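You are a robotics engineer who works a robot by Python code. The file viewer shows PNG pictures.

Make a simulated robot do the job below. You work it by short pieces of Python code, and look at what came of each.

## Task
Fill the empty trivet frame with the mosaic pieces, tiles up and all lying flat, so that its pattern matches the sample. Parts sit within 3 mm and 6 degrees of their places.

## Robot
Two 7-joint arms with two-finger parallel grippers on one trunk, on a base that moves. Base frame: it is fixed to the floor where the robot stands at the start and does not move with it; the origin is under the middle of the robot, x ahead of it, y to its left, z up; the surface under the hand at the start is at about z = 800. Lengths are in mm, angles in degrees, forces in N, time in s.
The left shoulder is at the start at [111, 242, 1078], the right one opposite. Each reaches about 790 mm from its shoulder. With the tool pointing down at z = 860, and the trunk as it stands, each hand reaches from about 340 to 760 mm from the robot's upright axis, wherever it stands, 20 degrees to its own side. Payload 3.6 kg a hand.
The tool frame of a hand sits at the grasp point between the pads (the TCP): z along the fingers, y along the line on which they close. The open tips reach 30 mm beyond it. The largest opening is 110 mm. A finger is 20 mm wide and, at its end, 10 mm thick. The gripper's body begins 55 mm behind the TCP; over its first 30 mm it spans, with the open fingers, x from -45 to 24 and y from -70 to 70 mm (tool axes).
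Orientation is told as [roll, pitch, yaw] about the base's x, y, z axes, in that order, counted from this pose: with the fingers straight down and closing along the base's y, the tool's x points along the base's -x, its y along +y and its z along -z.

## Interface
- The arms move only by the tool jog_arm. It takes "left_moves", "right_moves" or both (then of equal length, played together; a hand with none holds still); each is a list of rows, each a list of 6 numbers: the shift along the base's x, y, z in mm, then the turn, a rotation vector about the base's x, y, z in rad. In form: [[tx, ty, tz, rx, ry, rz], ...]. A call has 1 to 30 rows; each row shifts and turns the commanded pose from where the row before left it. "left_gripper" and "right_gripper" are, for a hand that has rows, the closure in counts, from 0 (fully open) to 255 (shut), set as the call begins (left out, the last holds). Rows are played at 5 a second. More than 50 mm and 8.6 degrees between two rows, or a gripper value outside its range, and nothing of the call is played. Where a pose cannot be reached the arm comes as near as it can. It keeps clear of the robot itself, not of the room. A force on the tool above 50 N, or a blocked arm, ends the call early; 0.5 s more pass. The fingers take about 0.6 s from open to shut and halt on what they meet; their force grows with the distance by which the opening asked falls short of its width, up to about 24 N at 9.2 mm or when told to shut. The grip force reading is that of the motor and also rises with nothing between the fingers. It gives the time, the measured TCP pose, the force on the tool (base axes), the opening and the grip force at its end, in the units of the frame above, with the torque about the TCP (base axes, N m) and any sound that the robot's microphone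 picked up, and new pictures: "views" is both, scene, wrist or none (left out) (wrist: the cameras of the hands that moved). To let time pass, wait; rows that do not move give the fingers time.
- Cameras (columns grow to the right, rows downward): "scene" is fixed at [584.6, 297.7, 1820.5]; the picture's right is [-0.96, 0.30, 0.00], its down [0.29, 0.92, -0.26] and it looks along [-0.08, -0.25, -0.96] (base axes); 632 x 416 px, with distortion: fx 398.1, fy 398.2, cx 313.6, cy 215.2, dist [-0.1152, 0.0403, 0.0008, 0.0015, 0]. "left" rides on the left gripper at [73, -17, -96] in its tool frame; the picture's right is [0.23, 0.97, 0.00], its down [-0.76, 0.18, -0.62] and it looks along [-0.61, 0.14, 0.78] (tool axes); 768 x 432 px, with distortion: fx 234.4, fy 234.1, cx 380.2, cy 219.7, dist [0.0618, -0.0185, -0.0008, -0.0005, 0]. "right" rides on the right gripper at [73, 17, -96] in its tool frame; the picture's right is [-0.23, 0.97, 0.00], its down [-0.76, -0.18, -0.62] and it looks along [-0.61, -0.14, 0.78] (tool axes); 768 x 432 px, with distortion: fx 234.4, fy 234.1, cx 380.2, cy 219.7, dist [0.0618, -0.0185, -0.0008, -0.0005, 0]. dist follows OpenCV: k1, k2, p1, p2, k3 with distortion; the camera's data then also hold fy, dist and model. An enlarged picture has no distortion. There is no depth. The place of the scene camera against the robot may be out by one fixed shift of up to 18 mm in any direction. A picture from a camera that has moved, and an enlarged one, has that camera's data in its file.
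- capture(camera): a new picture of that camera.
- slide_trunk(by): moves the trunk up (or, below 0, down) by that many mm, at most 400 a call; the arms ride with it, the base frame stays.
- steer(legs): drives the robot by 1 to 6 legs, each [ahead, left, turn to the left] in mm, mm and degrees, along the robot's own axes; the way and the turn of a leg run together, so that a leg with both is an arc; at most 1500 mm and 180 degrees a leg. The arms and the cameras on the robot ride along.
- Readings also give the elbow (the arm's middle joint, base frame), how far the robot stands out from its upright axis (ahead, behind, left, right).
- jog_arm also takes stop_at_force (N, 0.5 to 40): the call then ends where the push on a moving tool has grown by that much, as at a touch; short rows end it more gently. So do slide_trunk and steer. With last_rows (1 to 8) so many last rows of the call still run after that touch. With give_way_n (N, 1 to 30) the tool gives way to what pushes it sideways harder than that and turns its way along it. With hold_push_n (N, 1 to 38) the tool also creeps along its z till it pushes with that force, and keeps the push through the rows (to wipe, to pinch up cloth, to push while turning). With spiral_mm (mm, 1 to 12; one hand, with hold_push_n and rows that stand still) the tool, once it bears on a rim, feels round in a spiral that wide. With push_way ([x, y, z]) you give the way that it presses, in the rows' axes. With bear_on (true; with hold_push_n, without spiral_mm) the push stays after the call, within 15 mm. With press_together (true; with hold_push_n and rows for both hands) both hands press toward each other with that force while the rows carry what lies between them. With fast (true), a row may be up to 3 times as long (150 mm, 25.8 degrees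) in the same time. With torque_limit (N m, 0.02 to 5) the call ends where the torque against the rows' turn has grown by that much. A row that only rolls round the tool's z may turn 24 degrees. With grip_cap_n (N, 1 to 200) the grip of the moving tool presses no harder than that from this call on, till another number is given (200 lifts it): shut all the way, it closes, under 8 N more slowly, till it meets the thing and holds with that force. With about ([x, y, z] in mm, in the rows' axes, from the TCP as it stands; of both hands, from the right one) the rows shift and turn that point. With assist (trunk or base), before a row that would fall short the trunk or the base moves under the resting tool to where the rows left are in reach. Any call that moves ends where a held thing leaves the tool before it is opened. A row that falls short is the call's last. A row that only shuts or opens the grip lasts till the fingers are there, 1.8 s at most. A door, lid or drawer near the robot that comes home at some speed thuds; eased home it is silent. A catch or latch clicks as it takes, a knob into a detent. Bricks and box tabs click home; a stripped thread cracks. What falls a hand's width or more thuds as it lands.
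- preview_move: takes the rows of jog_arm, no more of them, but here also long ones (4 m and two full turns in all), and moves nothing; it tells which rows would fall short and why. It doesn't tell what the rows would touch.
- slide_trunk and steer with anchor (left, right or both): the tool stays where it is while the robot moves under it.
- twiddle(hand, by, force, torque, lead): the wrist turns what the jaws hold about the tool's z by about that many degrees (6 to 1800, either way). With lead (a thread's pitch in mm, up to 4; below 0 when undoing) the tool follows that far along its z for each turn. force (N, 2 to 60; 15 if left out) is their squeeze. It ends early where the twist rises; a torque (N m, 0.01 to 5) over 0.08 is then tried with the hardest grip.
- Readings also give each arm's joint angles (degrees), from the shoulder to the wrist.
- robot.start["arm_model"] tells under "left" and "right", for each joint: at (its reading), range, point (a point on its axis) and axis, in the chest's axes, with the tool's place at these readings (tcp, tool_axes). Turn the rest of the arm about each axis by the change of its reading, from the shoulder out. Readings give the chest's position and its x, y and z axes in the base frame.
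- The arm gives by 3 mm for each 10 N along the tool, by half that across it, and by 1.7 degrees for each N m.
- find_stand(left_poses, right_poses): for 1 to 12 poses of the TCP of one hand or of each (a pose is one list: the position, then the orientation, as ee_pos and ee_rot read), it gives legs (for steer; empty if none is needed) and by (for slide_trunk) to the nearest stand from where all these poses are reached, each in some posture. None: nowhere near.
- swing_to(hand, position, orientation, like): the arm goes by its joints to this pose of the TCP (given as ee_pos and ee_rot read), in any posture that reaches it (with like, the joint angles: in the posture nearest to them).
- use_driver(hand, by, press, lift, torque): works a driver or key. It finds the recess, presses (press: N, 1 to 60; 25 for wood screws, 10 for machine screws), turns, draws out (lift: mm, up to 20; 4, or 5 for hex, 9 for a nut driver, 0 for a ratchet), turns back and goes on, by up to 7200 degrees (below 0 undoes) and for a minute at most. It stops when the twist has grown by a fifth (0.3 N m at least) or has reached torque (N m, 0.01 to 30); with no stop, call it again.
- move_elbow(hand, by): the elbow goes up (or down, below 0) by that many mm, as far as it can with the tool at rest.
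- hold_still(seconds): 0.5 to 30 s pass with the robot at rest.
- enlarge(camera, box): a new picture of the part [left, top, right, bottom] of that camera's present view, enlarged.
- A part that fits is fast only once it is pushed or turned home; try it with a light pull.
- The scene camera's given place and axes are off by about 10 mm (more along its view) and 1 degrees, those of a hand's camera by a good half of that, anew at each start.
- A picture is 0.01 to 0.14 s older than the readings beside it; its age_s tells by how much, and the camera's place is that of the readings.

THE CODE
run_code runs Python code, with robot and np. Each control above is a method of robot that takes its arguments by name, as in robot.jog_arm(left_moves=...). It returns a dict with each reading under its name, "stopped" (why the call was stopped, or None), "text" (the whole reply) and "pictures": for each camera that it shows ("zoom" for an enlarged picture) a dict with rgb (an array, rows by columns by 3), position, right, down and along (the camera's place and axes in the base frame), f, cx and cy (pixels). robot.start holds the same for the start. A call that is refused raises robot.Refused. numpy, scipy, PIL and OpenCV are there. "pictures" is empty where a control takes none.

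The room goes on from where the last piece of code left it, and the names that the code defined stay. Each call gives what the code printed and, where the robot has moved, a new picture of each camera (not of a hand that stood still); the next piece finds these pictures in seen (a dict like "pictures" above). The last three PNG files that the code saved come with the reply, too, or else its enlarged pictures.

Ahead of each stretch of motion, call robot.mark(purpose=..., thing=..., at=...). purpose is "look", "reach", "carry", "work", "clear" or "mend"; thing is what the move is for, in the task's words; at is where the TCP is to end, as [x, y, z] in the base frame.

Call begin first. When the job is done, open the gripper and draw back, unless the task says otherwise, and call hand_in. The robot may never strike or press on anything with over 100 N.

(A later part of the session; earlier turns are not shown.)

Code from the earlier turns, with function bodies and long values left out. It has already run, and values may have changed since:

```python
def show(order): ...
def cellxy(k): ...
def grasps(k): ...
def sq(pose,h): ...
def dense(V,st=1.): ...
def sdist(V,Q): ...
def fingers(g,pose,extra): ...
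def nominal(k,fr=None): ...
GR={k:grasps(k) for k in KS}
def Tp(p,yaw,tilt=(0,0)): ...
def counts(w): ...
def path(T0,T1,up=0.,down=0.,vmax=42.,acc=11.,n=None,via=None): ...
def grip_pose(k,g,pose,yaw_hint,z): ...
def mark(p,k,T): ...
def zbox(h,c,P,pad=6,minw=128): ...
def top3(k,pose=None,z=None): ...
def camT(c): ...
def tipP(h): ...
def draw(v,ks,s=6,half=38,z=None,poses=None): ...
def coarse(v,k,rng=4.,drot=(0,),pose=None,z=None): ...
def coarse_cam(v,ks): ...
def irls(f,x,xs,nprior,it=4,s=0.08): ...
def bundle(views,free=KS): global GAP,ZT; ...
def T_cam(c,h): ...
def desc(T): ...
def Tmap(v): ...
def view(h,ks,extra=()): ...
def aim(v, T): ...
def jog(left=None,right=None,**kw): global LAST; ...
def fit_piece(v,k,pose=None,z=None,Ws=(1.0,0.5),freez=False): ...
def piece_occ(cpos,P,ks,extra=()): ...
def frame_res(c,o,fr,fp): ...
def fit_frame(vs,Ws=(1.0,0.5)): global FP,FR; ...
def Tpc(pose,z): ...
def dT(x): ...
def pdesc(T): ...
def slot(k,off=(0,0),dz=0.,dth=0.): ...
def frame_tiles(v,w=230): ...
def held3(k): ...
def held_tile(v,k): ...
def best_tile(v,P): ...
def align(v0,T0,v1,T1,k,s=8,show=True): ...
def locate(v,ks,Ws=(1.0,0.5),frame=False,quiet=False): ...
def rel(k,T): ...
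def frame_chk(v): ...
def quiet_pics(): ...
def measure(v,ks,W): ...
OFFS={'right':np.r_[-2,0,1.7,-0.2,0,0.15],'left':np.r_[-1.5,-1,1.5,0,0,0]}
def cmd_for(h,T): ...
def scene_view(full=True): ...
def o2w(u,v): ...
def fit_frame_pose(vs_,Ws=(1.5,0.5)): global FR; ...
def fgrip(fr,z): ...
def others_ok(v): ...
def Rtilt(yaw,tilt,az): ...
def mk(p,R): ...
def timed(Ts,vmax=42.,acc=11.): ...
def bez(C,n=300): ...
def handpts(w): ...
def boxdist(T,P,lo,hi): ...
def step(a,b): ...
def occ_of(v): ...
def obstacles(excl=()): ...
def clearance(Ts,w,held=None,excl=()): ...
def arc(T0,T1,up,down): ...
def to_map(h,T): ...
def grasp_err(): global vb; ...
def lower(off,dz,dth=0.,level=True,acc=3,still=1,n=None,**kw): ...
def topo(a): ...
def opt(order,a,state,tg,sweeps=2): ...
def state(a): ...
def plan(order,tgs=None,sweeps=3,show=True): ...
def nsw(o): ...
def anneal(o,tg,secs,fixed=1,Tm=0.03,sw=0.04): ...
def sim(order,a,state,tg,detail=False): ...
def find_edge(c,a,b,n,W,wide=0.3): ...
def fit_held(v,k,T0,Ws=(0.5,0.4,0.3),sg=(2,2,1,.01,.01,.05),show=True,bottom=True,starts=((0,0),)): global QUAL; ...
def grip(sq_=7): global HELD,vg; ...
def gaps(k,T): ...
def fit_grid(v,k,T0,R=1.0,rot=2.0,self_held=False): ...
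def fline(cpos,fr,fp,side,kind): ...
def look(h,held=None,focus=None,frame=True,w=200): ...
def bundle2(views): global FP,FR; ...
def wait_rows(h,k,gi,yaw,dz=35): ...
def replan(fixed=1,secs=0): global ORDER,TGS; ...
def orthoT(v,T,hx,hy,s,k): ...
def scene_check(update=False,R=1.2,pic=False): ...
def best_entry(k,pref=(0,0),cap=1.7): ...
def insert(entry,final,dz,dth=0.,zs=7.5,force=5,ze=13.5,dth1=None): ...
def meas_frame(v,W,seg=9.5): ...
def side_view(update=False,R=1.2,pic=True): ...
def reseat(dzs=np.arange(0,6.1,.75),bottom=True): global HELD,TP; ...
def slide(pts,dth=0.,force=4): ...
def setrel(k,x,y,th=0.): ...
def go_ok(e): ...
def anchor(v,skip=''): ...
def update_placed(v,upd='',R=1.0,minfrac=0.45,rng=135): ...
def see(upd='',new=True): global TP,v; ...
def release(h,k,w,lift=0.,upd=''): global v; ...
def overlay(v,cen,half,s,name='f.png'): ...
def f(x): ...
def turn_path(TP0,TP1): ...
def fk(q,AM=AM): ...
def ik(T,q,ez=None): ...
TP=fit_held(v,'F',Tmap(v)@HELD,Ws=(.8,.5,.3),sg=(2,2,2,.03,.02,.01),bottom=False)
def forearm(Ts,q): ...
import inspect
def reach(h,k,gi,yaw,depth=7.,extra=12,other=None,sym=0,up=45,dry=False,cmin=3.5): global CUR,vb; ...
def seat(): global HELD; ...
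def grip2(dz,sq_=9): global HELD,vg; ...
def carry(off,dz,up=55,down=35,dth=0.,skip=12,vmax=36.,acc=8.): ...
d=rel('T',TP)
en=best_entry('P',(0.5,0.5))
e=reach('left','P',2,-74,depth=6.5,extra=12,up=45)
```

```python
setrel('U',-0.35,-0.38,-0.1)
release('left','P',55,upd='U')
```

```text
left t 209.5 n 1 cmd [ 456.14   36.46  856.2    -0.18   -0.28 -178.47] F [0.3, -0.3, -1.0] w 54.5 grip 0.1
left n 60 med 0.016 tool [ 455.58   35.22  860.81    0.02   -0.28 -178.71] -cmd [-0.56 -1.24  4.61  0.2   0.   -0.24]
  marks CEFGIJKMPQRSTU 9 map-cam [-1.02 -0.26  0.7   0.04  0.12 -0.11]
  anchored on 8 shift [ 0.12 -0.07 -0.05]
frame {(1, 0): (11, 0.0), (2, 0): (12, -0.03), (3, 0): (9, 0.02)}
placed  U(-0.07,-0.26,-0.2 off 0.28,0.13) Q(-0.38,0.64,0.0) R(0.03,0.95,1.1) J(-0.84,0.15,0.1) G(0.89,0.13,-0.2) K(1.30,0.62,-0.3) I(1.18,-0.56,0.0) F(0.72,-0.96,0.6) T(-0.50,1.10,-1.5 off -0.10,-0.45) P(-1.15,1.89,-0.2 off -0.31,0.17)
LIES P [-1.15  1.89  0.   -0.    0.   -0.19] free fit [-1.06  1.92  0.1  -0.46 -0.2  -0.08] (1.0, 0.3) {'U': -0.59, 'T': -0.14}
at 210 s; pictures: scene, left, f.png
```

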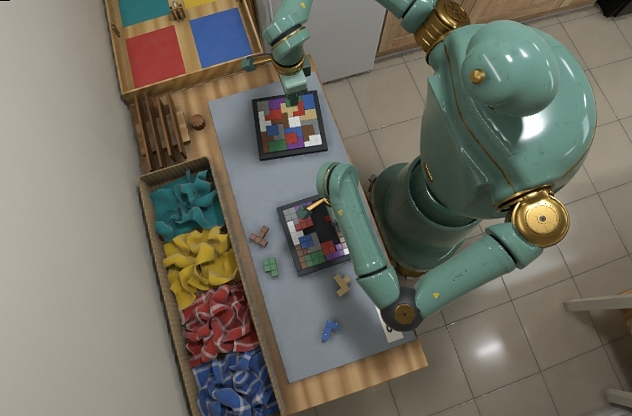

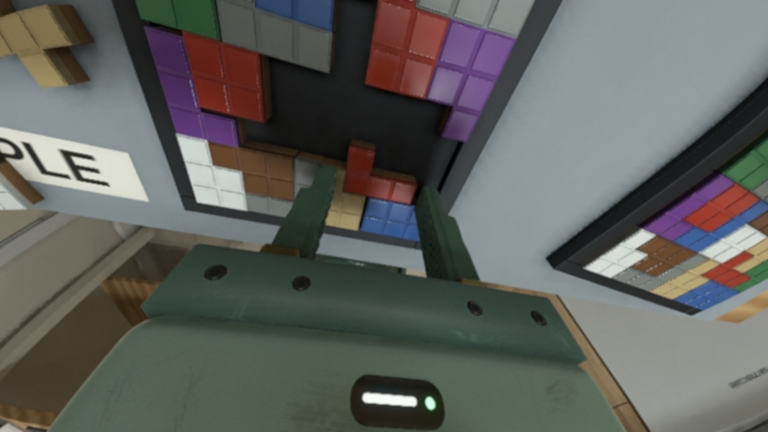

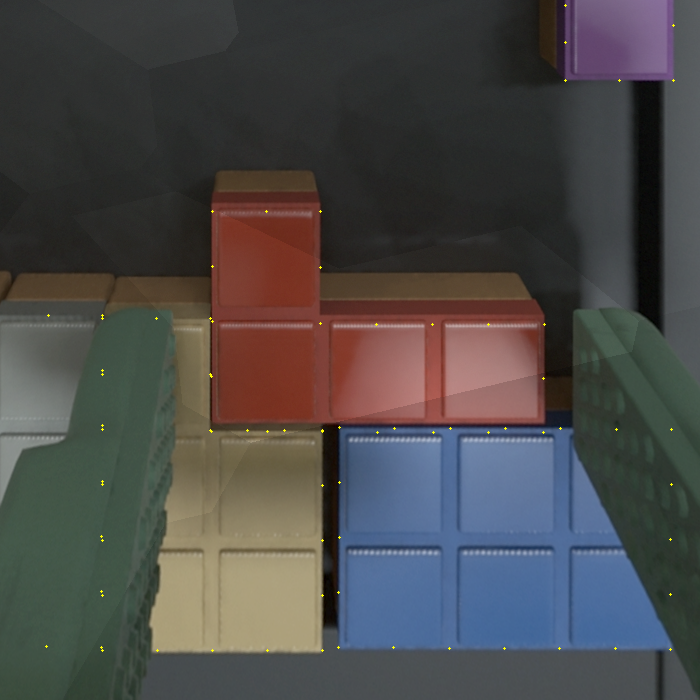

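```python
setrel('P',-0.4,1.89,-0.2)
GR['O'][1]['g']=np.array([2.5,1.6])
OFFS['left']=np.array([0.2,-2.7,4.0,0.05,0.1,-0.5])
e=reach('left','O',1,-95.6,depth=6.5,extra=12,up=45)
vs=scene_check(pic=True)
```

```text
opening 54.9 split False clearance (0.8, 'T') (7.6, 'T')
elbow z [ 993. 1006. 1017. 1026. 1033. 1039. 1043. 1045. 1043. 1038. 1029.] j7 [-48. -47. -44. -40. -34. -28. -22. -17. -15. -15. -16.]
left t 213.0 n 15 cmd [647.25 124.24 843.35  -0.05  -0.1  -95.14] F [0.1, -0.5, 0.4] w 54.5 grip 0.0
elbow [415.6, 299.1, 1031.7] [95.3, 15.5, -79.6, 59.6, 114.7, -112.7, -15.5]
left n 31 med 0.027 tool [646.53 121.07 847.08   0.27  -0.11 -95.43] -cmd [-0.72 -3.17  3.73  0.32 -0.01 -0.29]
  marks ADEGJKO 6 map-cam [-0.11 -0.25  2.32 -0.09 -0.01 -0.04]
grasp error (tool axes, +z deeper) [-0.41 -0.83  0.27  0.27 -0.11  0.21]
scene: frame [-0.02 -0.13  0.01] 36  U(0.12,-0.23,-0.1|0.19,0.02) Q(-0.16,0.70,-0.1|0.08,0.20) R(0.15,1.04,0.9|0.18,0.19) S(0.26,1.18,-0.1|0.10,0.15) A(0.71,-0.37,-0.5|0.23,-0.72) J(-0.68,0.20,0.1|0.09,0.14) D(1.19,-0.16,0.1|0.13,-0.63) E(0.43,0.50,-0.6|0.17,0.12) G(1.02,0.31,-0.2|0.12,0.11) B(0.43,0.49,-0.4|0.16,-0.30) K(1.46,0.82,0.3|0.08,0.32) C(0.68,-0.44,0.1|0.05,0.10) I(1.15,-0.47,-0.1|0.05,0.13) F(0.88,-0.80,0.7|0.13,0.15) T(-0.27,1.71,0.0|0.14,0.16) P(0.23,2.05,-0.1|0.63,0.16)
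at 213 s; pictures: scene, left, s.png
```

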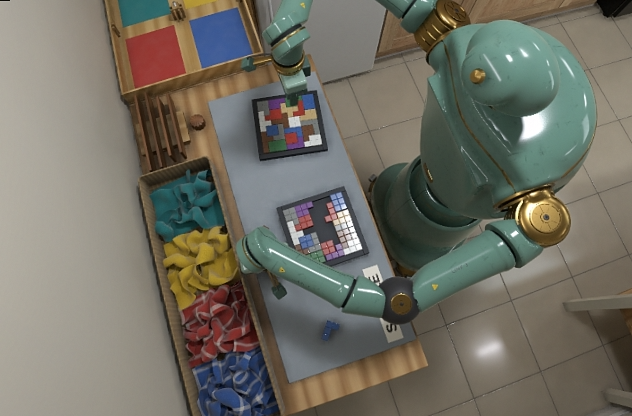

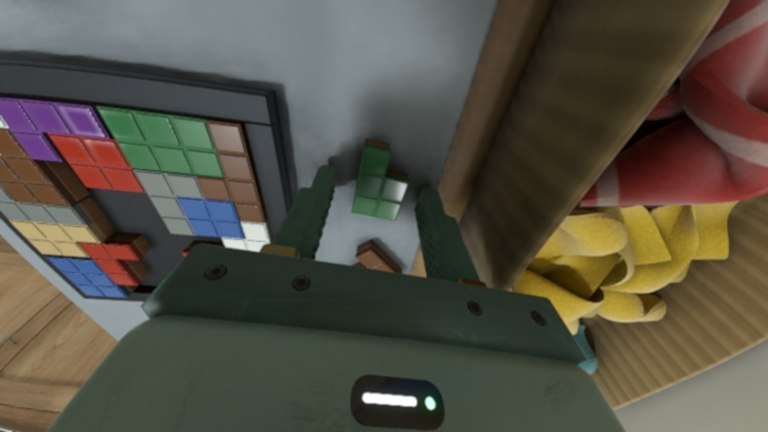

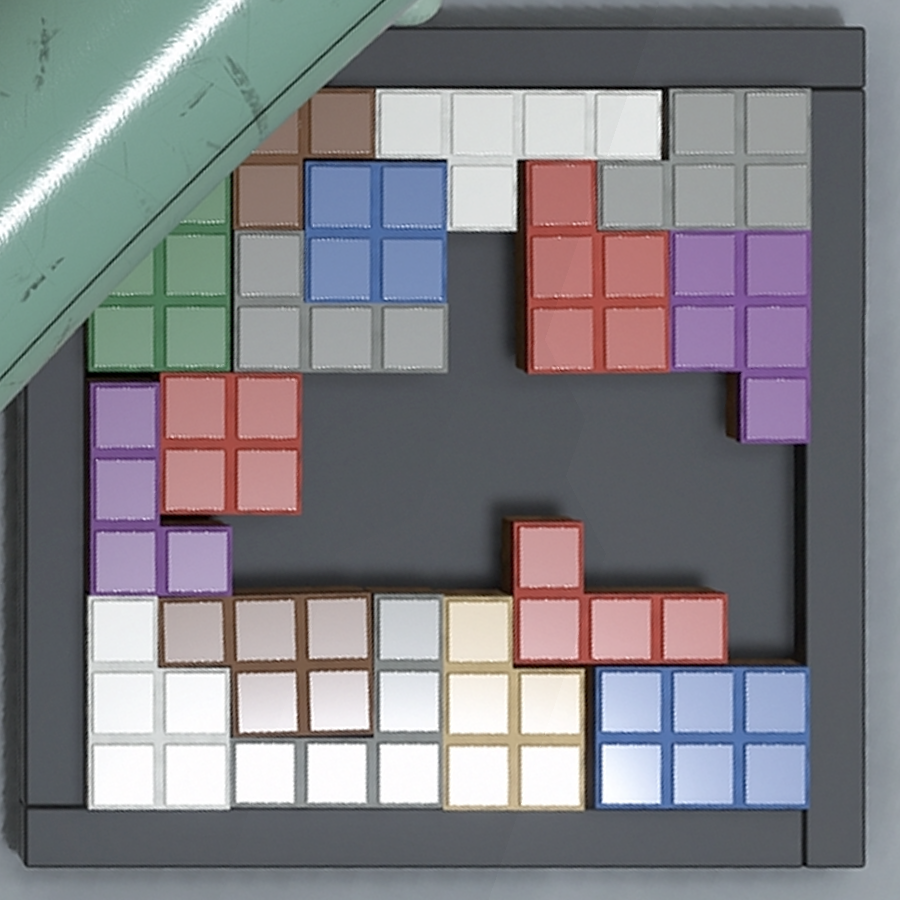

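```python
setrel('P',0.1,1.9,-0.1); setrel('U',-0.03,-0.35,-0.1); setrel('I',1.1,-0.58,-0.1)
en=best_entry('O',(0.5,0.5))
grip(sq_=9); OFFS['left']=np.array([0.5,-2.4,4.0,0.05,0.1,-0.4]); carry(en[:2],15.8,dth=en[2],up=55,down=30)
```

```text
entry O [ 0.68  0.95 -0.1 ] gap 1.01
left t 213.8 n 1 cmd [647.25 124.24 843.35  -0.05  -0.1  -95.14] F [0.1, 0.1, -0.3] w 31.0 grip 21.3
grid [ 0.37  -0.26   0.002]
held O moved [ 0.48 -0.14 -0.15] [-0.14 -0.03  0.11] q (1.0, 0.6) {0: (7, 0.06), 1: (11, -0.01), 2: (1, -0.02), 3: (6, -0.0), 4: (6, 0.0), 5: (6, 0.0), 103: (4, -0.01), 105: (5, -0.01)}
tip in piece [ 2.43  1.75 -6.62] [2.5 1.6] [ 0.14  0.31 -0.11]
clearance (3.1, 'I')
elbow z 1030.0 j7 [-16. 112.]
left t 217.5 n 17 cmd [478.48  12.44 863.93   0.08   0.22   1.62] F [0.6, 0.4, 1.1] w 31.0 grip 21.3
elbow [420.2, 285.9, 1115.6]
left n 27 med 0.011 tool [478.32  10.33 868.24   0.1    0.25   1.17] -cmd [-0.16 -2.11  4.31  0.02  0.03 -0.45]
  marks DFGIJKPQRSTU 6 map-cam [ 0.06  0.01  1.88  0.05 -0.03 -0.03]
  anchored on 6 shift [ 0.42 -0.53 -0.6 ]
seat check [ 0.2  -0.06 -0.15]
frame {(1, 0): (16, -0.01), (3, 0): (6, -0.01)}
placed  U(-0.03,-0.38,-0.2) R(-0.02,1.40,1.5 off 0.02,0.55) S(0.12,1.74,-0.3 off -0.04,0.71) I(1.65,-0.58,-0.3 off 0.55,0.00) T(-0.44,1.57,0.0) P(0.14,1.84,0.1)
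AT O [ 0.54  1.09 15.61  0.17 -0.09 -0.2 ] tips over rest top 8.82 gaps {'U': 1.16, 'I': 1.12, 'P': 1.1, 'right': 1.5}
at 218 s; pictures: scene, left, g.png, f.png
```

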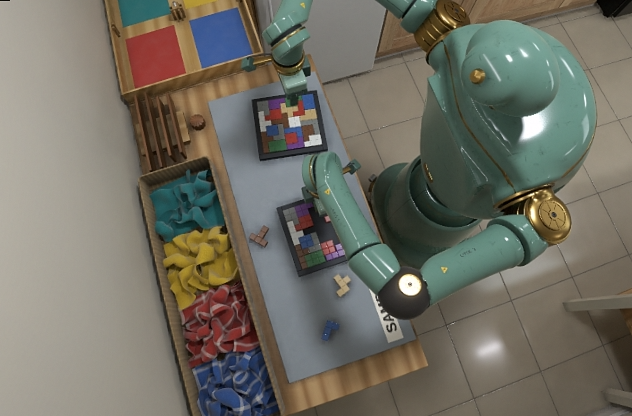

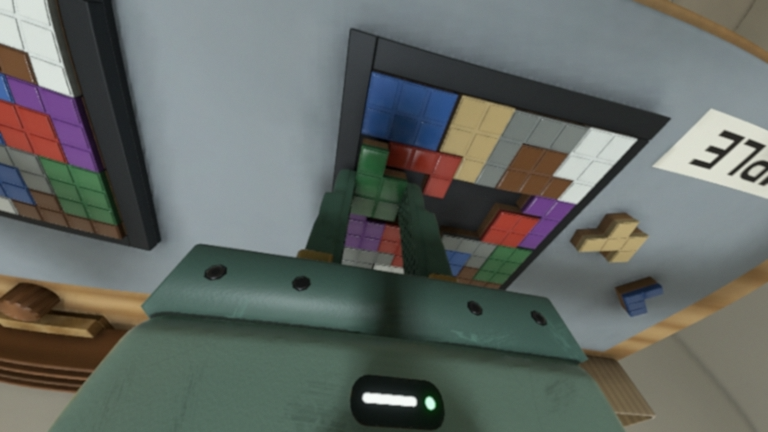

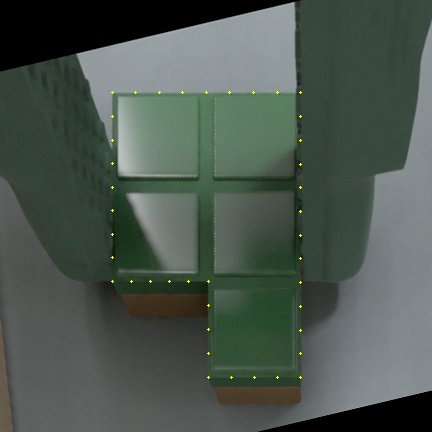

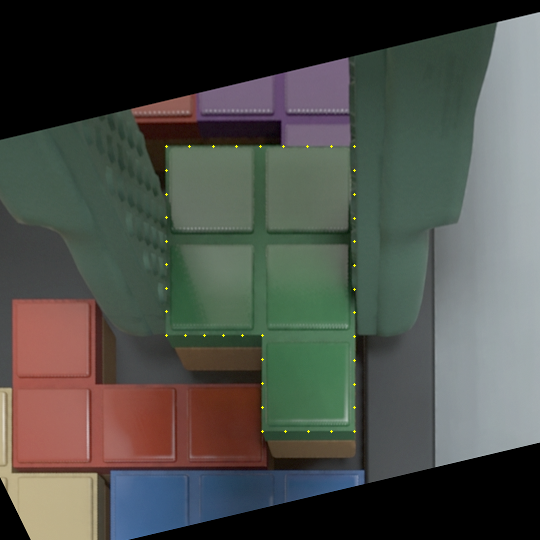

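```python
insert((0.6,1.05),(-0.8,-0.3),4.2,dth=-0.1,zs=8.3,force=4,dth1=0.)
```

```text
left t 219.0 n 6 cmd [477.21  11.09 852.46  -0.09   0.31   1.82] F [-0.1, 0.8, -0.6] w 31.0 grip 20.9
left n 27 med 0.012 tool [477.89   9.61 857.24  -0.11   0.4    1.43] -cmd [ 0.68 -1.48  4.78 -0.02  0.09 -0.39]
  marks DGIJKPQRSTU 7 map-cam [ 0.07 -0.07  0.12  0.   -0.03 -0.04]
  anchored on 5 shift [ 0.1  -0.39 -0.47]
seat check [ 0.2  -0.04 -0.  ]
frame {(1, 0): (14, -0.01), (3, 0): (7, -0.01)}
placed  U(-0.02,-0.36,-0.1) R(-0.01,1.48,1.6 off 0.02,0.63) S(0.14,1.76,-0.2 off -0.02,0.73) T(-0.40,1.59,0.0) P(0.14,1.85,0.1)
AT O [-0.29  0.34  4.73 -0.08  0.06  0.07] tips over rest top -1.98 gaps {'U': 0.32, 'I': 1.93, 'P': 0.18, 'right': 0.73}
at 219 s; pictures: scene, left, f.png
```

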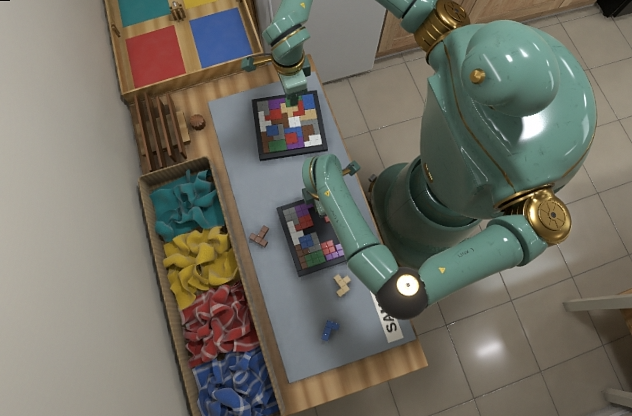

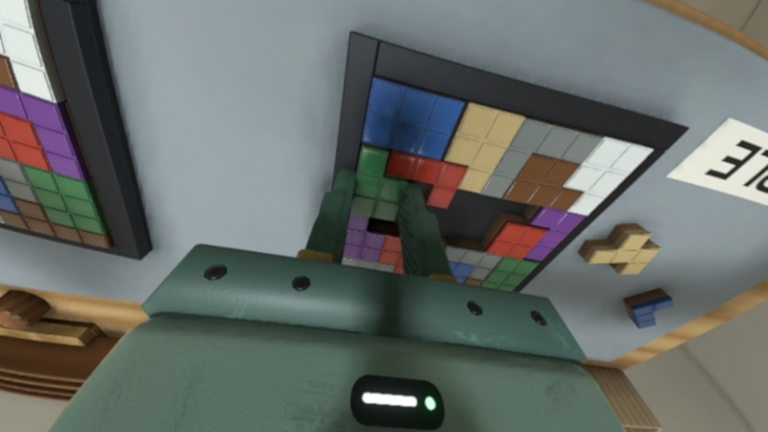

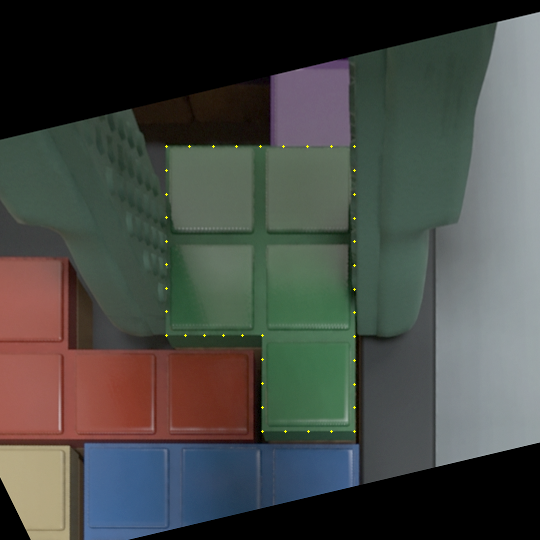

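```python
lower((-0.95,-0.25),4.2,dth=0.,level=False,n=1,still=0)
d=rel('O',TP)
if -0.7<d[1]<0.2 and -1.4<d[0]<-0.4: release('left','O',39,upd='PU')
```

```text
left t 219.5 n 1 cmd [476.56  10.48 851.93  -0.08   0.31   1.75] F [-0.5, -0.5, -0.5] w 31.0 grip 21.4
left n 13 med 0.011 tool [477.93   8.65 853.99  -0.1    0.43   1.4 ] -cmd [ 1.37 -1.83  2.06 -0.02  0.12 -0.35]
  marks DGIJKPQRSTU 8 map-cam [ 0.01  0.29 -0.03  0.    0.   -0.04]
  anchored on 5 shift [-0.32  0.74  1.83]
seat check [0.25 0.09 0.4 ]
frame {(3, 0): (7, -0.03)}
placed  U(-0.04,-0.50,-0.3) R(-0.15,0.16,1.9 off -0.14,-0.69) S(0.30,1.18,-0.1) T(-0.19,1.20,0.0 off 0.21,-0.35) P(-0.09,1.69,-0.8 off -0.19,-0.21)
AT O [-0.51 -0.24  3.8  -0.46 -0.    0.11] tips over rest top -3.03 gaps {'U': 0.11, 'I': 2.14, 'P': -0.04, 'right': 0.04}
left t 220.2 n 1 cmd [476.56  10.48 851.93  -0.08   0.31   1.75] F [0.4, 0.3, 1.1] w 38.8 grip 0.1
left n 10 med 0.005 tool [477.97   8.62 853.75  -0.09   0.47   1.4 ] -cmd [ 1.41 -1.86  1.82 -0.01  0.16 -0.35]
  marks DGIJKOPQRSTU 7 map-cam [ 0.    0.29 -0.03  0.01  0.   -0.01]
  anchored on 4 shift [-0.07  0.08  1.43]
frame {(3, 0): (4, -0.03)}
placed  U(-0.28,-0.59,-0.5 off -0.25,-0.24) R(-0.27,0.19,1.9 off -0.26,-0.65) S(0.17,1.03,-0.2) I(1.15,-0.56,0.1) T(-0.34,1.06,-0.1 off 0.06,-0.50) P(-0.35,1.55,-0.9 off -0.45,-0.35) O(-1.09,-0.43,0.1 off -0.57,-0.19)
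LIES O [-1.09 -0.43  0.   -0.    0.    0.06] free fit [-0.88 -0.38 -0.58 -0.66 -0.06  0.01] (0.94, 0.4) {'U': -0.15, 'I': 2.72, 'P': 0.06, 'right': -0.02}
at 220 s; pictures: scene, left, f.png
```

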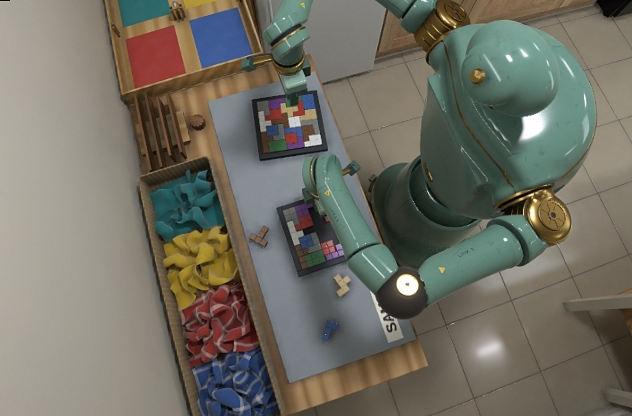

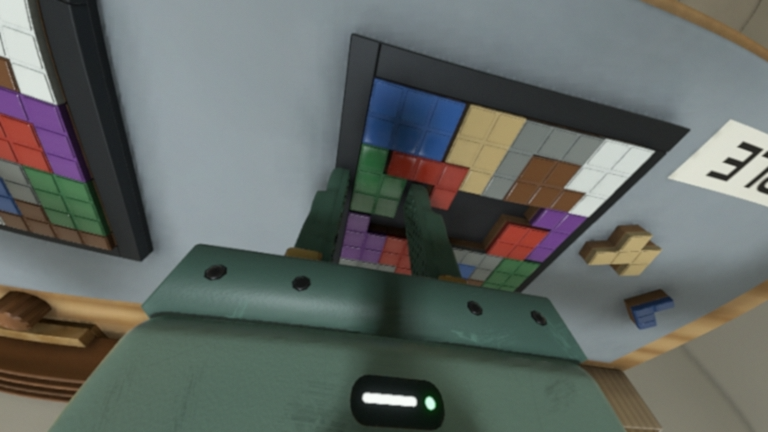

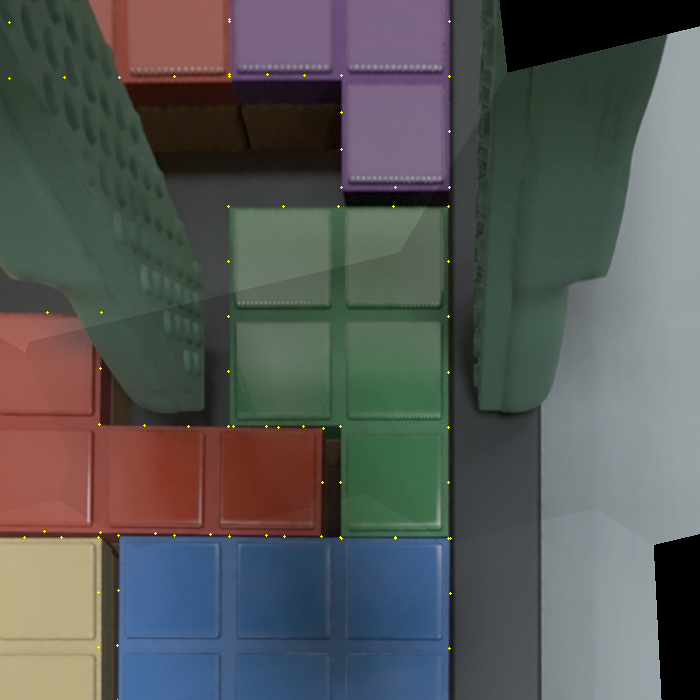

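```python
src=inspect.getsource(look).replace("    c2=corr(c,v['d']); oc=occ_of(v)","    Tc=camT(corr(c,v['d'])); dl=to_map(h,CMD[h])[:3,3]-v['T'][:3,3]\n    if np.linalg.norm(dl)<4.5: Tc[:3,3]+=dl*.8; v['d'][:3]=(np.linalg.inv(camT(c))@Tc)[:3,3]\n    c2=corr(c,v['d']); oc=occ_of(v)")
LOOKSRC=src; exec(src)
OFFS['left']=np.array([0.4,-2.2,4.1,0.05,0.1,-0.4])
e=reach('left','M',0,19,depth=6.5,extra=12,up=45)
vs=scene_check(pic=True)
```

```text
opening 38.8 split True clearance (1.4, 'rail') (4.5, 'P')
elbow z [1104. 1115. 1123. 1128. 1131. 1131. 1128. 1124. 1119. 1115. 1110.] j7 [113. 113. 114. 114. 115. 115. 114. 113. 112. 111. 111.]
left t 222.5 n 10 cmd [489.68 219.45 865.25  -0.05  -0.1   19.38] F [-0.5, -0.3, 0.1] w 38.8 grip 0.0
left t 223.9 n 5 cmd [489.68 219.45 843.25  -0.05  -0.1   19.38] F [-0.3, -0.9, -0.4] w 59.8 grip 0.1
elbow [338.3, 456.8, 1101.9] [112.4, 48.4, -107.3, 112.8, 117.6, -92.4, 110.3]
left n 68 med 0.043 tool [490.1  217.23 847.29  -0.06  -0.17  18.8 ] -cmd [ 0.42 -2.22  4.04 -0.01 -0.07 -0.58]
  marks ABDEFGJKMNQR 8 map-cam [-0.12 -1.29  0.69 -0.21 -0.08 -0.23]
grasp error (tool axes, +z deeper) [-0.08 -0.08  0.06 -0.06 -0.17 -0.18]
scene: frame [-0.02 -0.13  0.01] 35  U(-0.34,-0.25,-0.7|-0.06,0.34) Q(-0.16,0.64,-0.2|0.08,0.14) R(0.15,1.04,0.9|0.18,0.19) S(0.26,1.18,-0.1|0.10,0.15) A(0.63,0.42,-0.1|0.15,0.07) J(-0.68,0.10,0.1|0.09,0.04) D(1.19,0.55,0.1|0.13,0.08) E(0.43,0.50,-0.6|0.17,0.12) G(1.02,0.31,-0.2|0.12,0.11) B(0.43,0.49,-0.4|0.16,-0.30) K(1.40,0.82,0.3|0.02,0.32) C(0.68,-0.44,0.1|0.05,0.10) I(0.95,-0.48,-0.3|-0.15,0.10) F(0.88,-0.80,0.7|0.13,0.15) T(-0.26,1.71,0.0|0.15,0.16) P(-0.16,1.99,-0.8|0.18,0.44) O(-0.62,-0.22,0.1|0.46,0.21)
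at 224 s; pictures: scene, left, s.png
```

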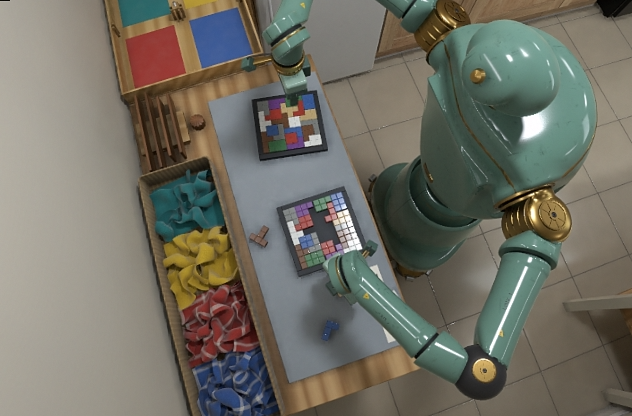

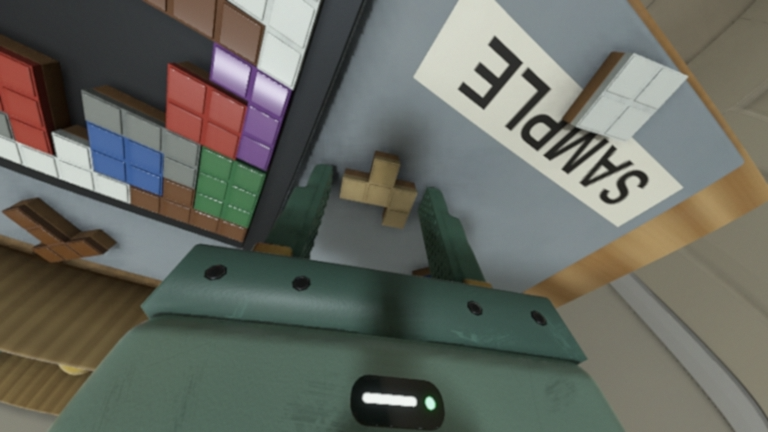

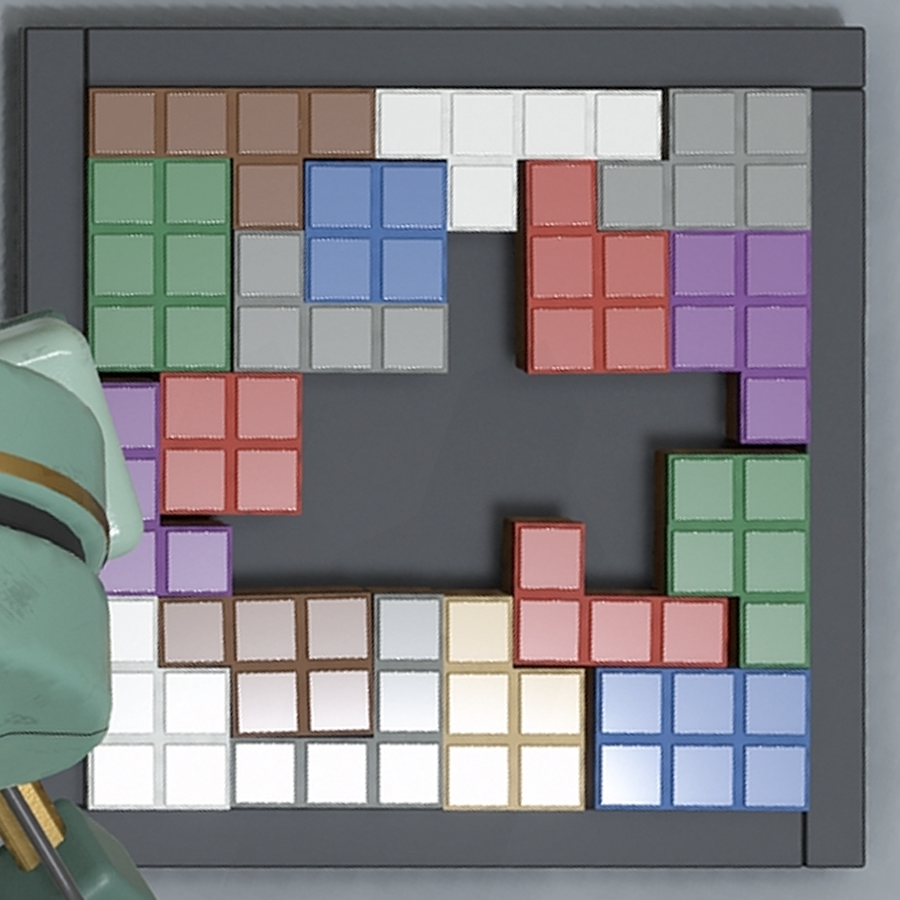

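```python
setrel('U',-0.4,-0.37,-0.3); setrel('P',-0.3,1.85,-0.8); setrel('O',-0.8,-0.36,0.1)
en=best_entry('M',(0.3,0.5))
grip(sq_=9); OFFS['left']=np.array([0.2,-2.5,4.1,0.1,0.05,-0.4]); carry(en[:2],15.8,dth=en[2],up=55,down=30)
```

```text
entry M [ 0.34  0.72 -0.29] gap 0.96
left t 224.8 n 1 cmd [489.68 219.45 843.25  -0.05  -0.1   19.38] F [0.3, -0.2, 0.0] w 46.6 grip 21.4
grid [-0.39  -0.04   0.008]
held M moved [-0.32 -0.18 -0.21] [-0.06 -0.01  0.43] q (0.98, 1.9) {0: (11, 0.01), 1: (6, -0.02), 2: (6, -0.01), 3: (3, -0.0), 4: (6, -0.0), 5: (6, -0.02), 6: (6, 0.02), 7: (6, 0.06), 8: (5, -0.02), 101: (1, -0.06), 104: (4, -0.01), 106: (5, -0.05), 108: (5, 0.05)}
tip in piece [-2.88  0.13 -6.34] [-3.2  0. ] [ -0.08   0.01 -90.43]
clearance (3.0, 'P')
elbow z 1057.0 j7 [110.  27.]
left t 229.1 n 19 cmd [488.38  36.66 864.1   -0.18  -0.04 -88.9 ] F [-0.2, -0.4, -0.3] w 46.6 grip 21.0
elbow [417.2, 316.7, 1057.6]
left n 71 med 0.019 tool [489.1   33.6  868.83  -0.06   0.15 -89.3 ] -cmd [ 0.72 -3.06  4.73  0.12  0.19 -0.4 ]
  marks ABCDEFGHIKOPRSTU 8 map-cam [ 0.59 -1.55  1.19 -0.07 -0.03 -0.09]
  anchored on 12 shift [-0.03  0.04 -0.01]
seat check [-0.03 -0.01 -0.  ]
frame {(0, 0): (15, -0.01), (2, 0): (10, 0.02), (3, 0): (7, -0.04)}
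placed  U(-0.38,-0.37,-0.6) R(-0.00,0.75,1.4) S(0.17,1.04,-0.1) A(0.47,0.24,-0.2) E(0.39,0.38,-0.2) G(0.91,0.19,-0.3) B(0.34,0.75,-0.2) K(1.29,0.52,-0.3) C(0.71,-0.51,0.2) F(0.78,-0.97,0.6) T(-0.39,1.55,0.0) P(-0.35,1.94,-1.1)
AT M [ 0.77  0.17 16.42  0.01  0.13 -0.3 ] tips over rest top 9.98 gaps {'I': 1.01, 'F': 0.56, 'P': 1.5, 'O': 1.06}
at 229 s; pictures: scene, left, g.png, f.png
```

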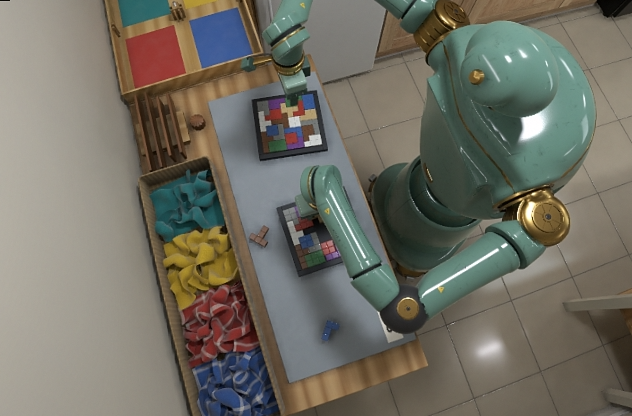

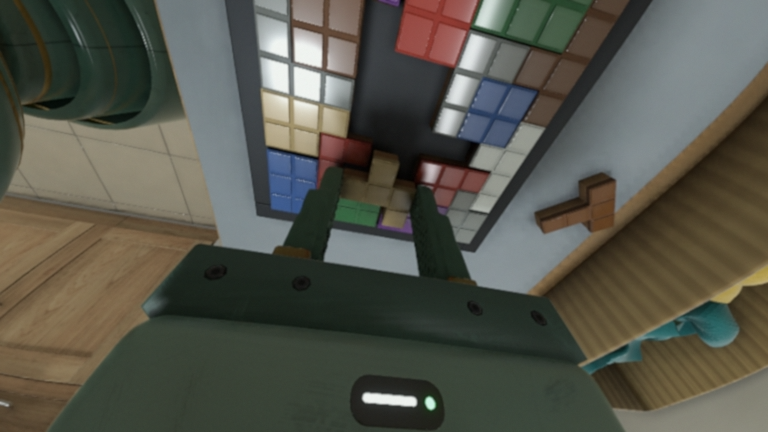

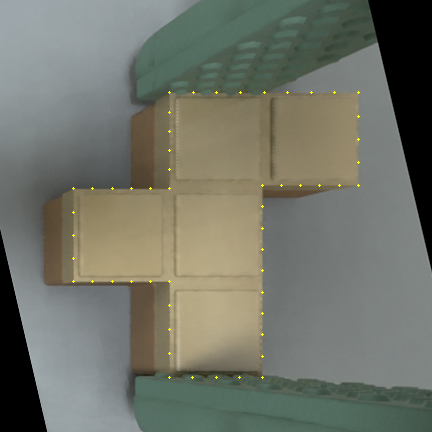

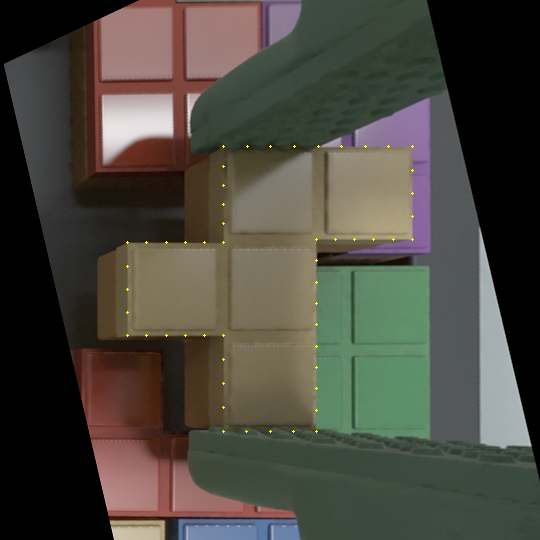

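```python
insert((0.2,0.7),(-1.2,-0.75),7.9,dth=-0.3,zs=11.6,force=4,dth1=-0.2)
```

```text
left t 230.6 n 7 cmd [486.37  35.69 856.02  -0.18  -0.17 -88.8 ] F [-0.5, 0.2, -0.7] w 46.6 grip 21.5
left n 72 med 0.02 tool [487.41  32.85 860.21  -0.07   0.19 -89.24] -cmd [ 1.04 -2.84  4.19  0.11  0.36 -0.44]
  marks ABCDEFGHIKOPRSTU 10 map-cam [ 0.   -0.38  1.95 -0.06  0.01 -0.04]
  anchored on 12 shift [-0.03  0.09 -0.04]
seat check [-0.03  0.01  0.05]
frame {(0, 0): (16, -0.0), (2, 0): (10, 0.02), (3, 0): (7, -0.05)}
placed  U(-0.40,-0.35,-0.6) R(0.02,0.77,1.4) S(0.15,1.04,0.0) A(0.47,0.26,-0.2) E(0.31,0.38,-0.2) G(0.92,0.19,-0.3) B(0.37,0.75,-0.2) K(1.32,0.54,-0.3) C(0.74,-0.52,0.2) F(0.81,-0.97,0.6) T(-0.39,1.57,0.0) P(-0.48,1.77,-0.5)
AT M [-0.95 -0.51  7.79 -0.01  0.17 -0.25] tips over rest top 1.33 gaps {'I': 0.53, 'F': 2.27, 'P': -0.25, 'O': 0.29}
at 231 s; pictures: scene, left, f.png
```

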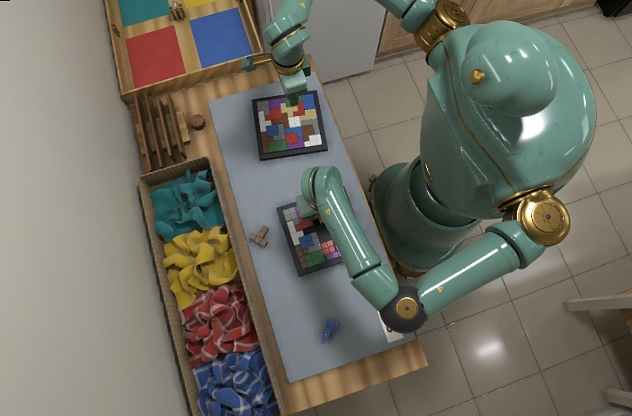

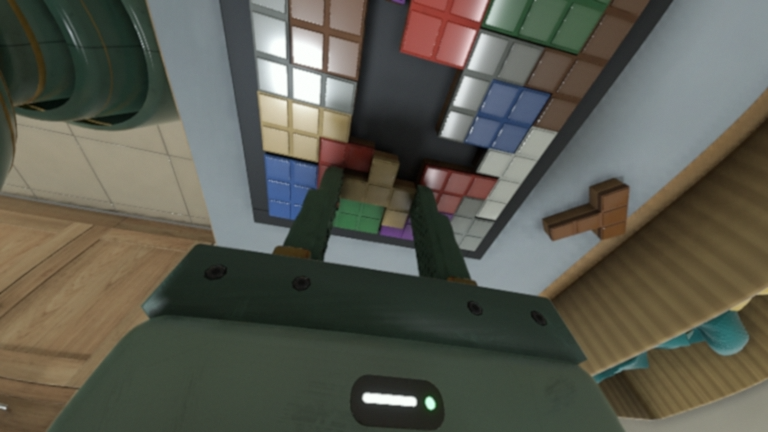

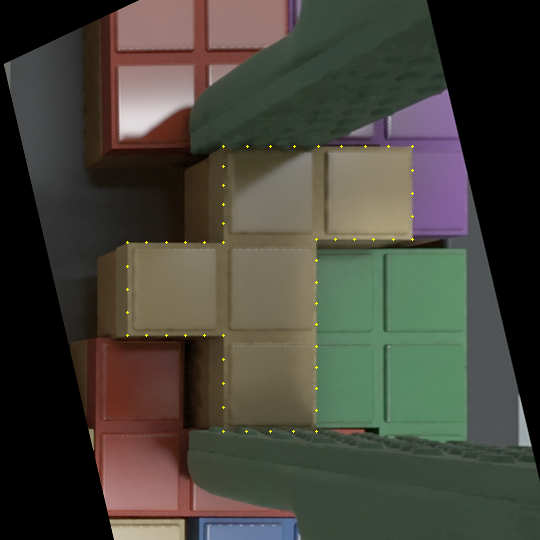

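```python
release('left','M',55,upd='P')
```

```text
left t 231.2 n 1 cmd [486.37  35.69 856.02  -0.18  -0.17 -88.8 ] F [0.7, 0.3, 0.2] w 54.3 grip 0.0
left n 72 med 0.021 tool [486.88  32.94 860.67  -0.07   0.22 -89.25] -cmd [ 0.51 -2.75  4.65  0.11  0.39 -0.45]
  marks ABCDEFGHIKMOPRSTU 9 map-cam [-0.05 -0.37  1.92 -0.05  0.   -0.03]
  anchored on 12 shift [-0.03  0.08 -0.03]
frame {(0, 0): (15, 0.0), (2, 0): (10, 0.02), (3, 0): (8, -0.04)}
placed  U(-0.44,-0.33,-0.7) R(-0.00,0.77,1.4) S(0.15,1.04,-0.1) A(0.45,0.26,-0.2) E(0.31,0.39,-0.2) G(0.91,0.19,-0.3) B(0.37,0.75,-0.2) K(1.31,0.54,-0.3) C(0.76,-0.52,0.2) F(0.78,-0.99,0.6) T(-0.39,1.57,0.0) P(-0.49,1.75,-0.3) O(-0.76,-0.44,0.1) M(-0.97,-1.12,-0.8 off -0.02,-0.61)
LIES M [-0.97 -1.12  0.   -0.    0.   -0.85] free fit [-1.   -0.81  0.43 -0.09  0.78 -0.99] (0.98, 0.5) {'I': -0.29, 'F': 2.22, 'P': 0.06, 'O': -0.29}
at 231 s; pictures: scene, left, f.png
```

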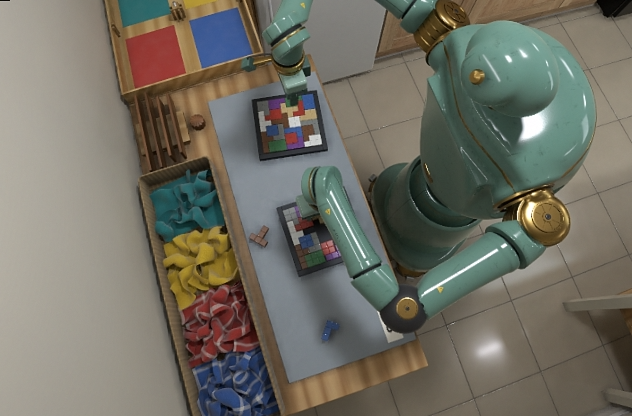

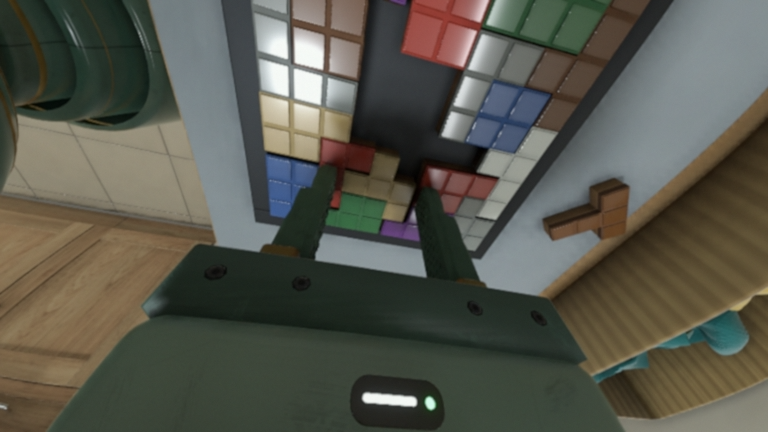

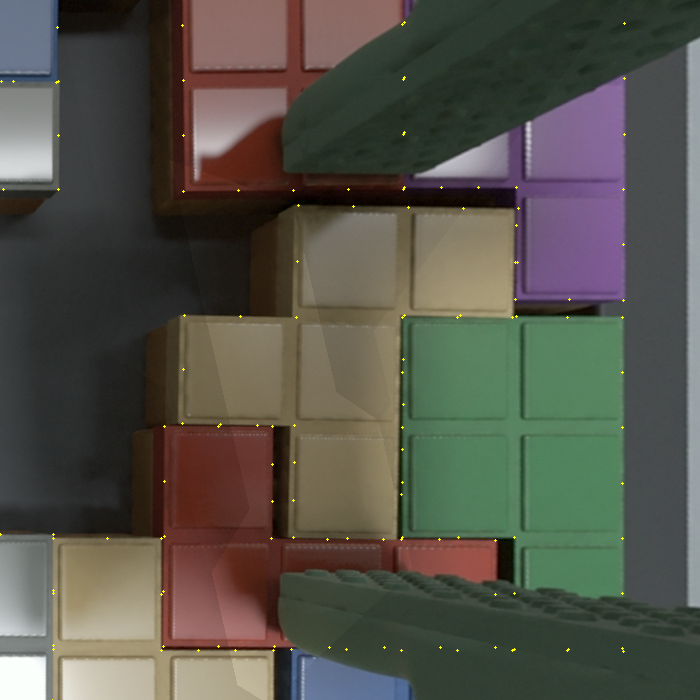

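```python
setrel('M',-1.0,-0.85,-0.6); setrel('O',-0.78,-0.4,0.1)
en=best_entry('N',(1.0,3.0))
OFFS['left']=np.array([0.3,-2.5,4.1,0.15,0.2,-0.4])
e=reach('left','N',0,-74,depth=6.5,extra=12,up=45,sym=-90)
vs=scene_check(pic=False)
if go_ok(e):
    grip(sq_=9); OFFS['left']=np.array([0.6,-2.8,4.3,0.1,0.2,-0.4]); carry(en[:2],15.8,dth=en[2],up=55,down=30)
```

```text
entry N [ 2.81  4.13 -0.05] gap 2.97
opening 54.9 split False clearance (0.7, 'P') (7.5, 'P')
elbow z [1050. 1061. 1070. 1076. 1079. 1079. 1076. 1073. 1070. 1066. 1060.] j7 [28. 29. 30. 32. 33. 34. 32. 29. 25. 23. 21.]
left t 234.0 n 12 cmd [381.9  293.6  843.25  -0.15  -0.2  -73.2 ] F [-0.6, -0.3, 0.8] w 54.3 grip 0.0
elbow [225.6, 536.3, 1067.0] [97.6, 74.2, -91.3, 136.6, 114.9, -103.4, 21.6]
left n 57 med 0.029 tool [382.77 290.13 846.97  -0.14  -0.06 -73.62] -cmd [ 0.87 -3.47  3.72  0.01  0.14 -0.42]
  marks LN 3 map-cam [ 0.85 -1.16  1.   -0.02  0.   -0.2 ]
grasp error (tool axes, +z deeper) [-1.17  0.29  0.38 -0.14 -0.06 -0.02]
scene: frame [-0.02 -0.13  0.01] 36  U(-0.33,-0.25,-0.6|0.07,0.12) Q(-0.16,0.70,-0.1|0.08,0.20) R(0.15,1.04,0.9|0.18,0.19) S(0.26,1.18,-0.1|0.10,0.15) A(0.63,0.42,-0.1|0.15,0.07) J(-0.68,0.20,0.1|0.09,0.14) D(1.19,0.57,0.1|0.13,0.10) E(0.43,0.50,-0.6|0.17,0.12) G(1.02,0.31,-0.2|0.12,0.11) B(0.43,0.49,-0.4|0.16,-0.30) K(1.40,0.82,0.3|0.02,0.32) C(0.67,-0.44,0.1|0.04,0.10) I(0.89,-0.51,0.1|-0.21,0.06) F(0.75,-0.78,0.5|0.00,0.17) T(-0.29,1.71,0.0|0.12,0.16) P(-0.36,1.98,-0.8|0.13,0.23) O(-0.64,-0.28,-0.1|0.14,0.12) M(-0.85,-0.34,-1.0|0.14,0.52)
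left t 234.9 n 1 cmd [381.9  293.6  843.25  -0.15  -0.2  -73.2 ] F [-0.5, -0.9, 0.5] w 30.6 grip 19.4
grid [-0.32   0.13  -0.002]
held N moved [-0.2  -0.21 -0.56] [-0.1  -0.05 -0.06] q (1.0, 1.4) {0: (11, -0.01), 1: (2, -0.0), 2: (8, 0.0), 3: (2, 0.09), 102: (11, -0.03)}
tip in piece [ 0.19 -0.94 -6.32] [0. 0.] [ -0.05   0.05 -89.94]
clearance (4.0, 'P')
elbow z 1060.0 j7 [21. 26.]
left t 237.6 n 12 cmd [481.28  79.12 863.93  -0.15  -0.15 -88.16] F [0.3, 0.7, 0.5] w 30.6 grip 19.1
elbow [403.4, 357.2, 1058.3]
left n 67 med 0.015 tool [481.91  75.72 867.9    0.2   -0.04 -88.22] -cmd [ 0.63 -3.4   3.97  0.35  0.11 -0.06]
  marks ABDEGHJKMQRSTU 8 map-cam [-0.78 -0.76  1.08 -0.03 -0.01 -0.06]
  anchored on 12 shift [-0.11 -0.02 -0.05]
seat check [-0.07  0.03 -0.15]
frame {(0, 0): (16, -0.02), (1, 0): (6, 0.02), (2, 0): (8, -0.02)}
placed  Q(-0.27,0.52,0.1) R(0.05,0.75,1.4) S(0.17,1.04,-0.1) A(1.27,0.33,-0.1 off 0.79,-0.02) J(-0.77,0.12,0.1) D(1.08,0.48,0.1) E(0.93,0.35,-0.1 off 0.67,-0.03) G(0.92,0.18,-0.3) K(1.29,0.59,-0.3) T(-0.47,1.00,-0.5 off -0.06,-0.55) M(-0.98,-1.12,-0.9 off 0.02,-0.27)
AT N [ 2.81  3.65 15.41  0.26 -0.12  0.28] tips over rest top 9.02 gaps {'R': 2.94, 'S': 3.21, 'T': 3.85, 'P': 2.5}
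at 238 s; pictures: scene, left, g.png, f.png
```

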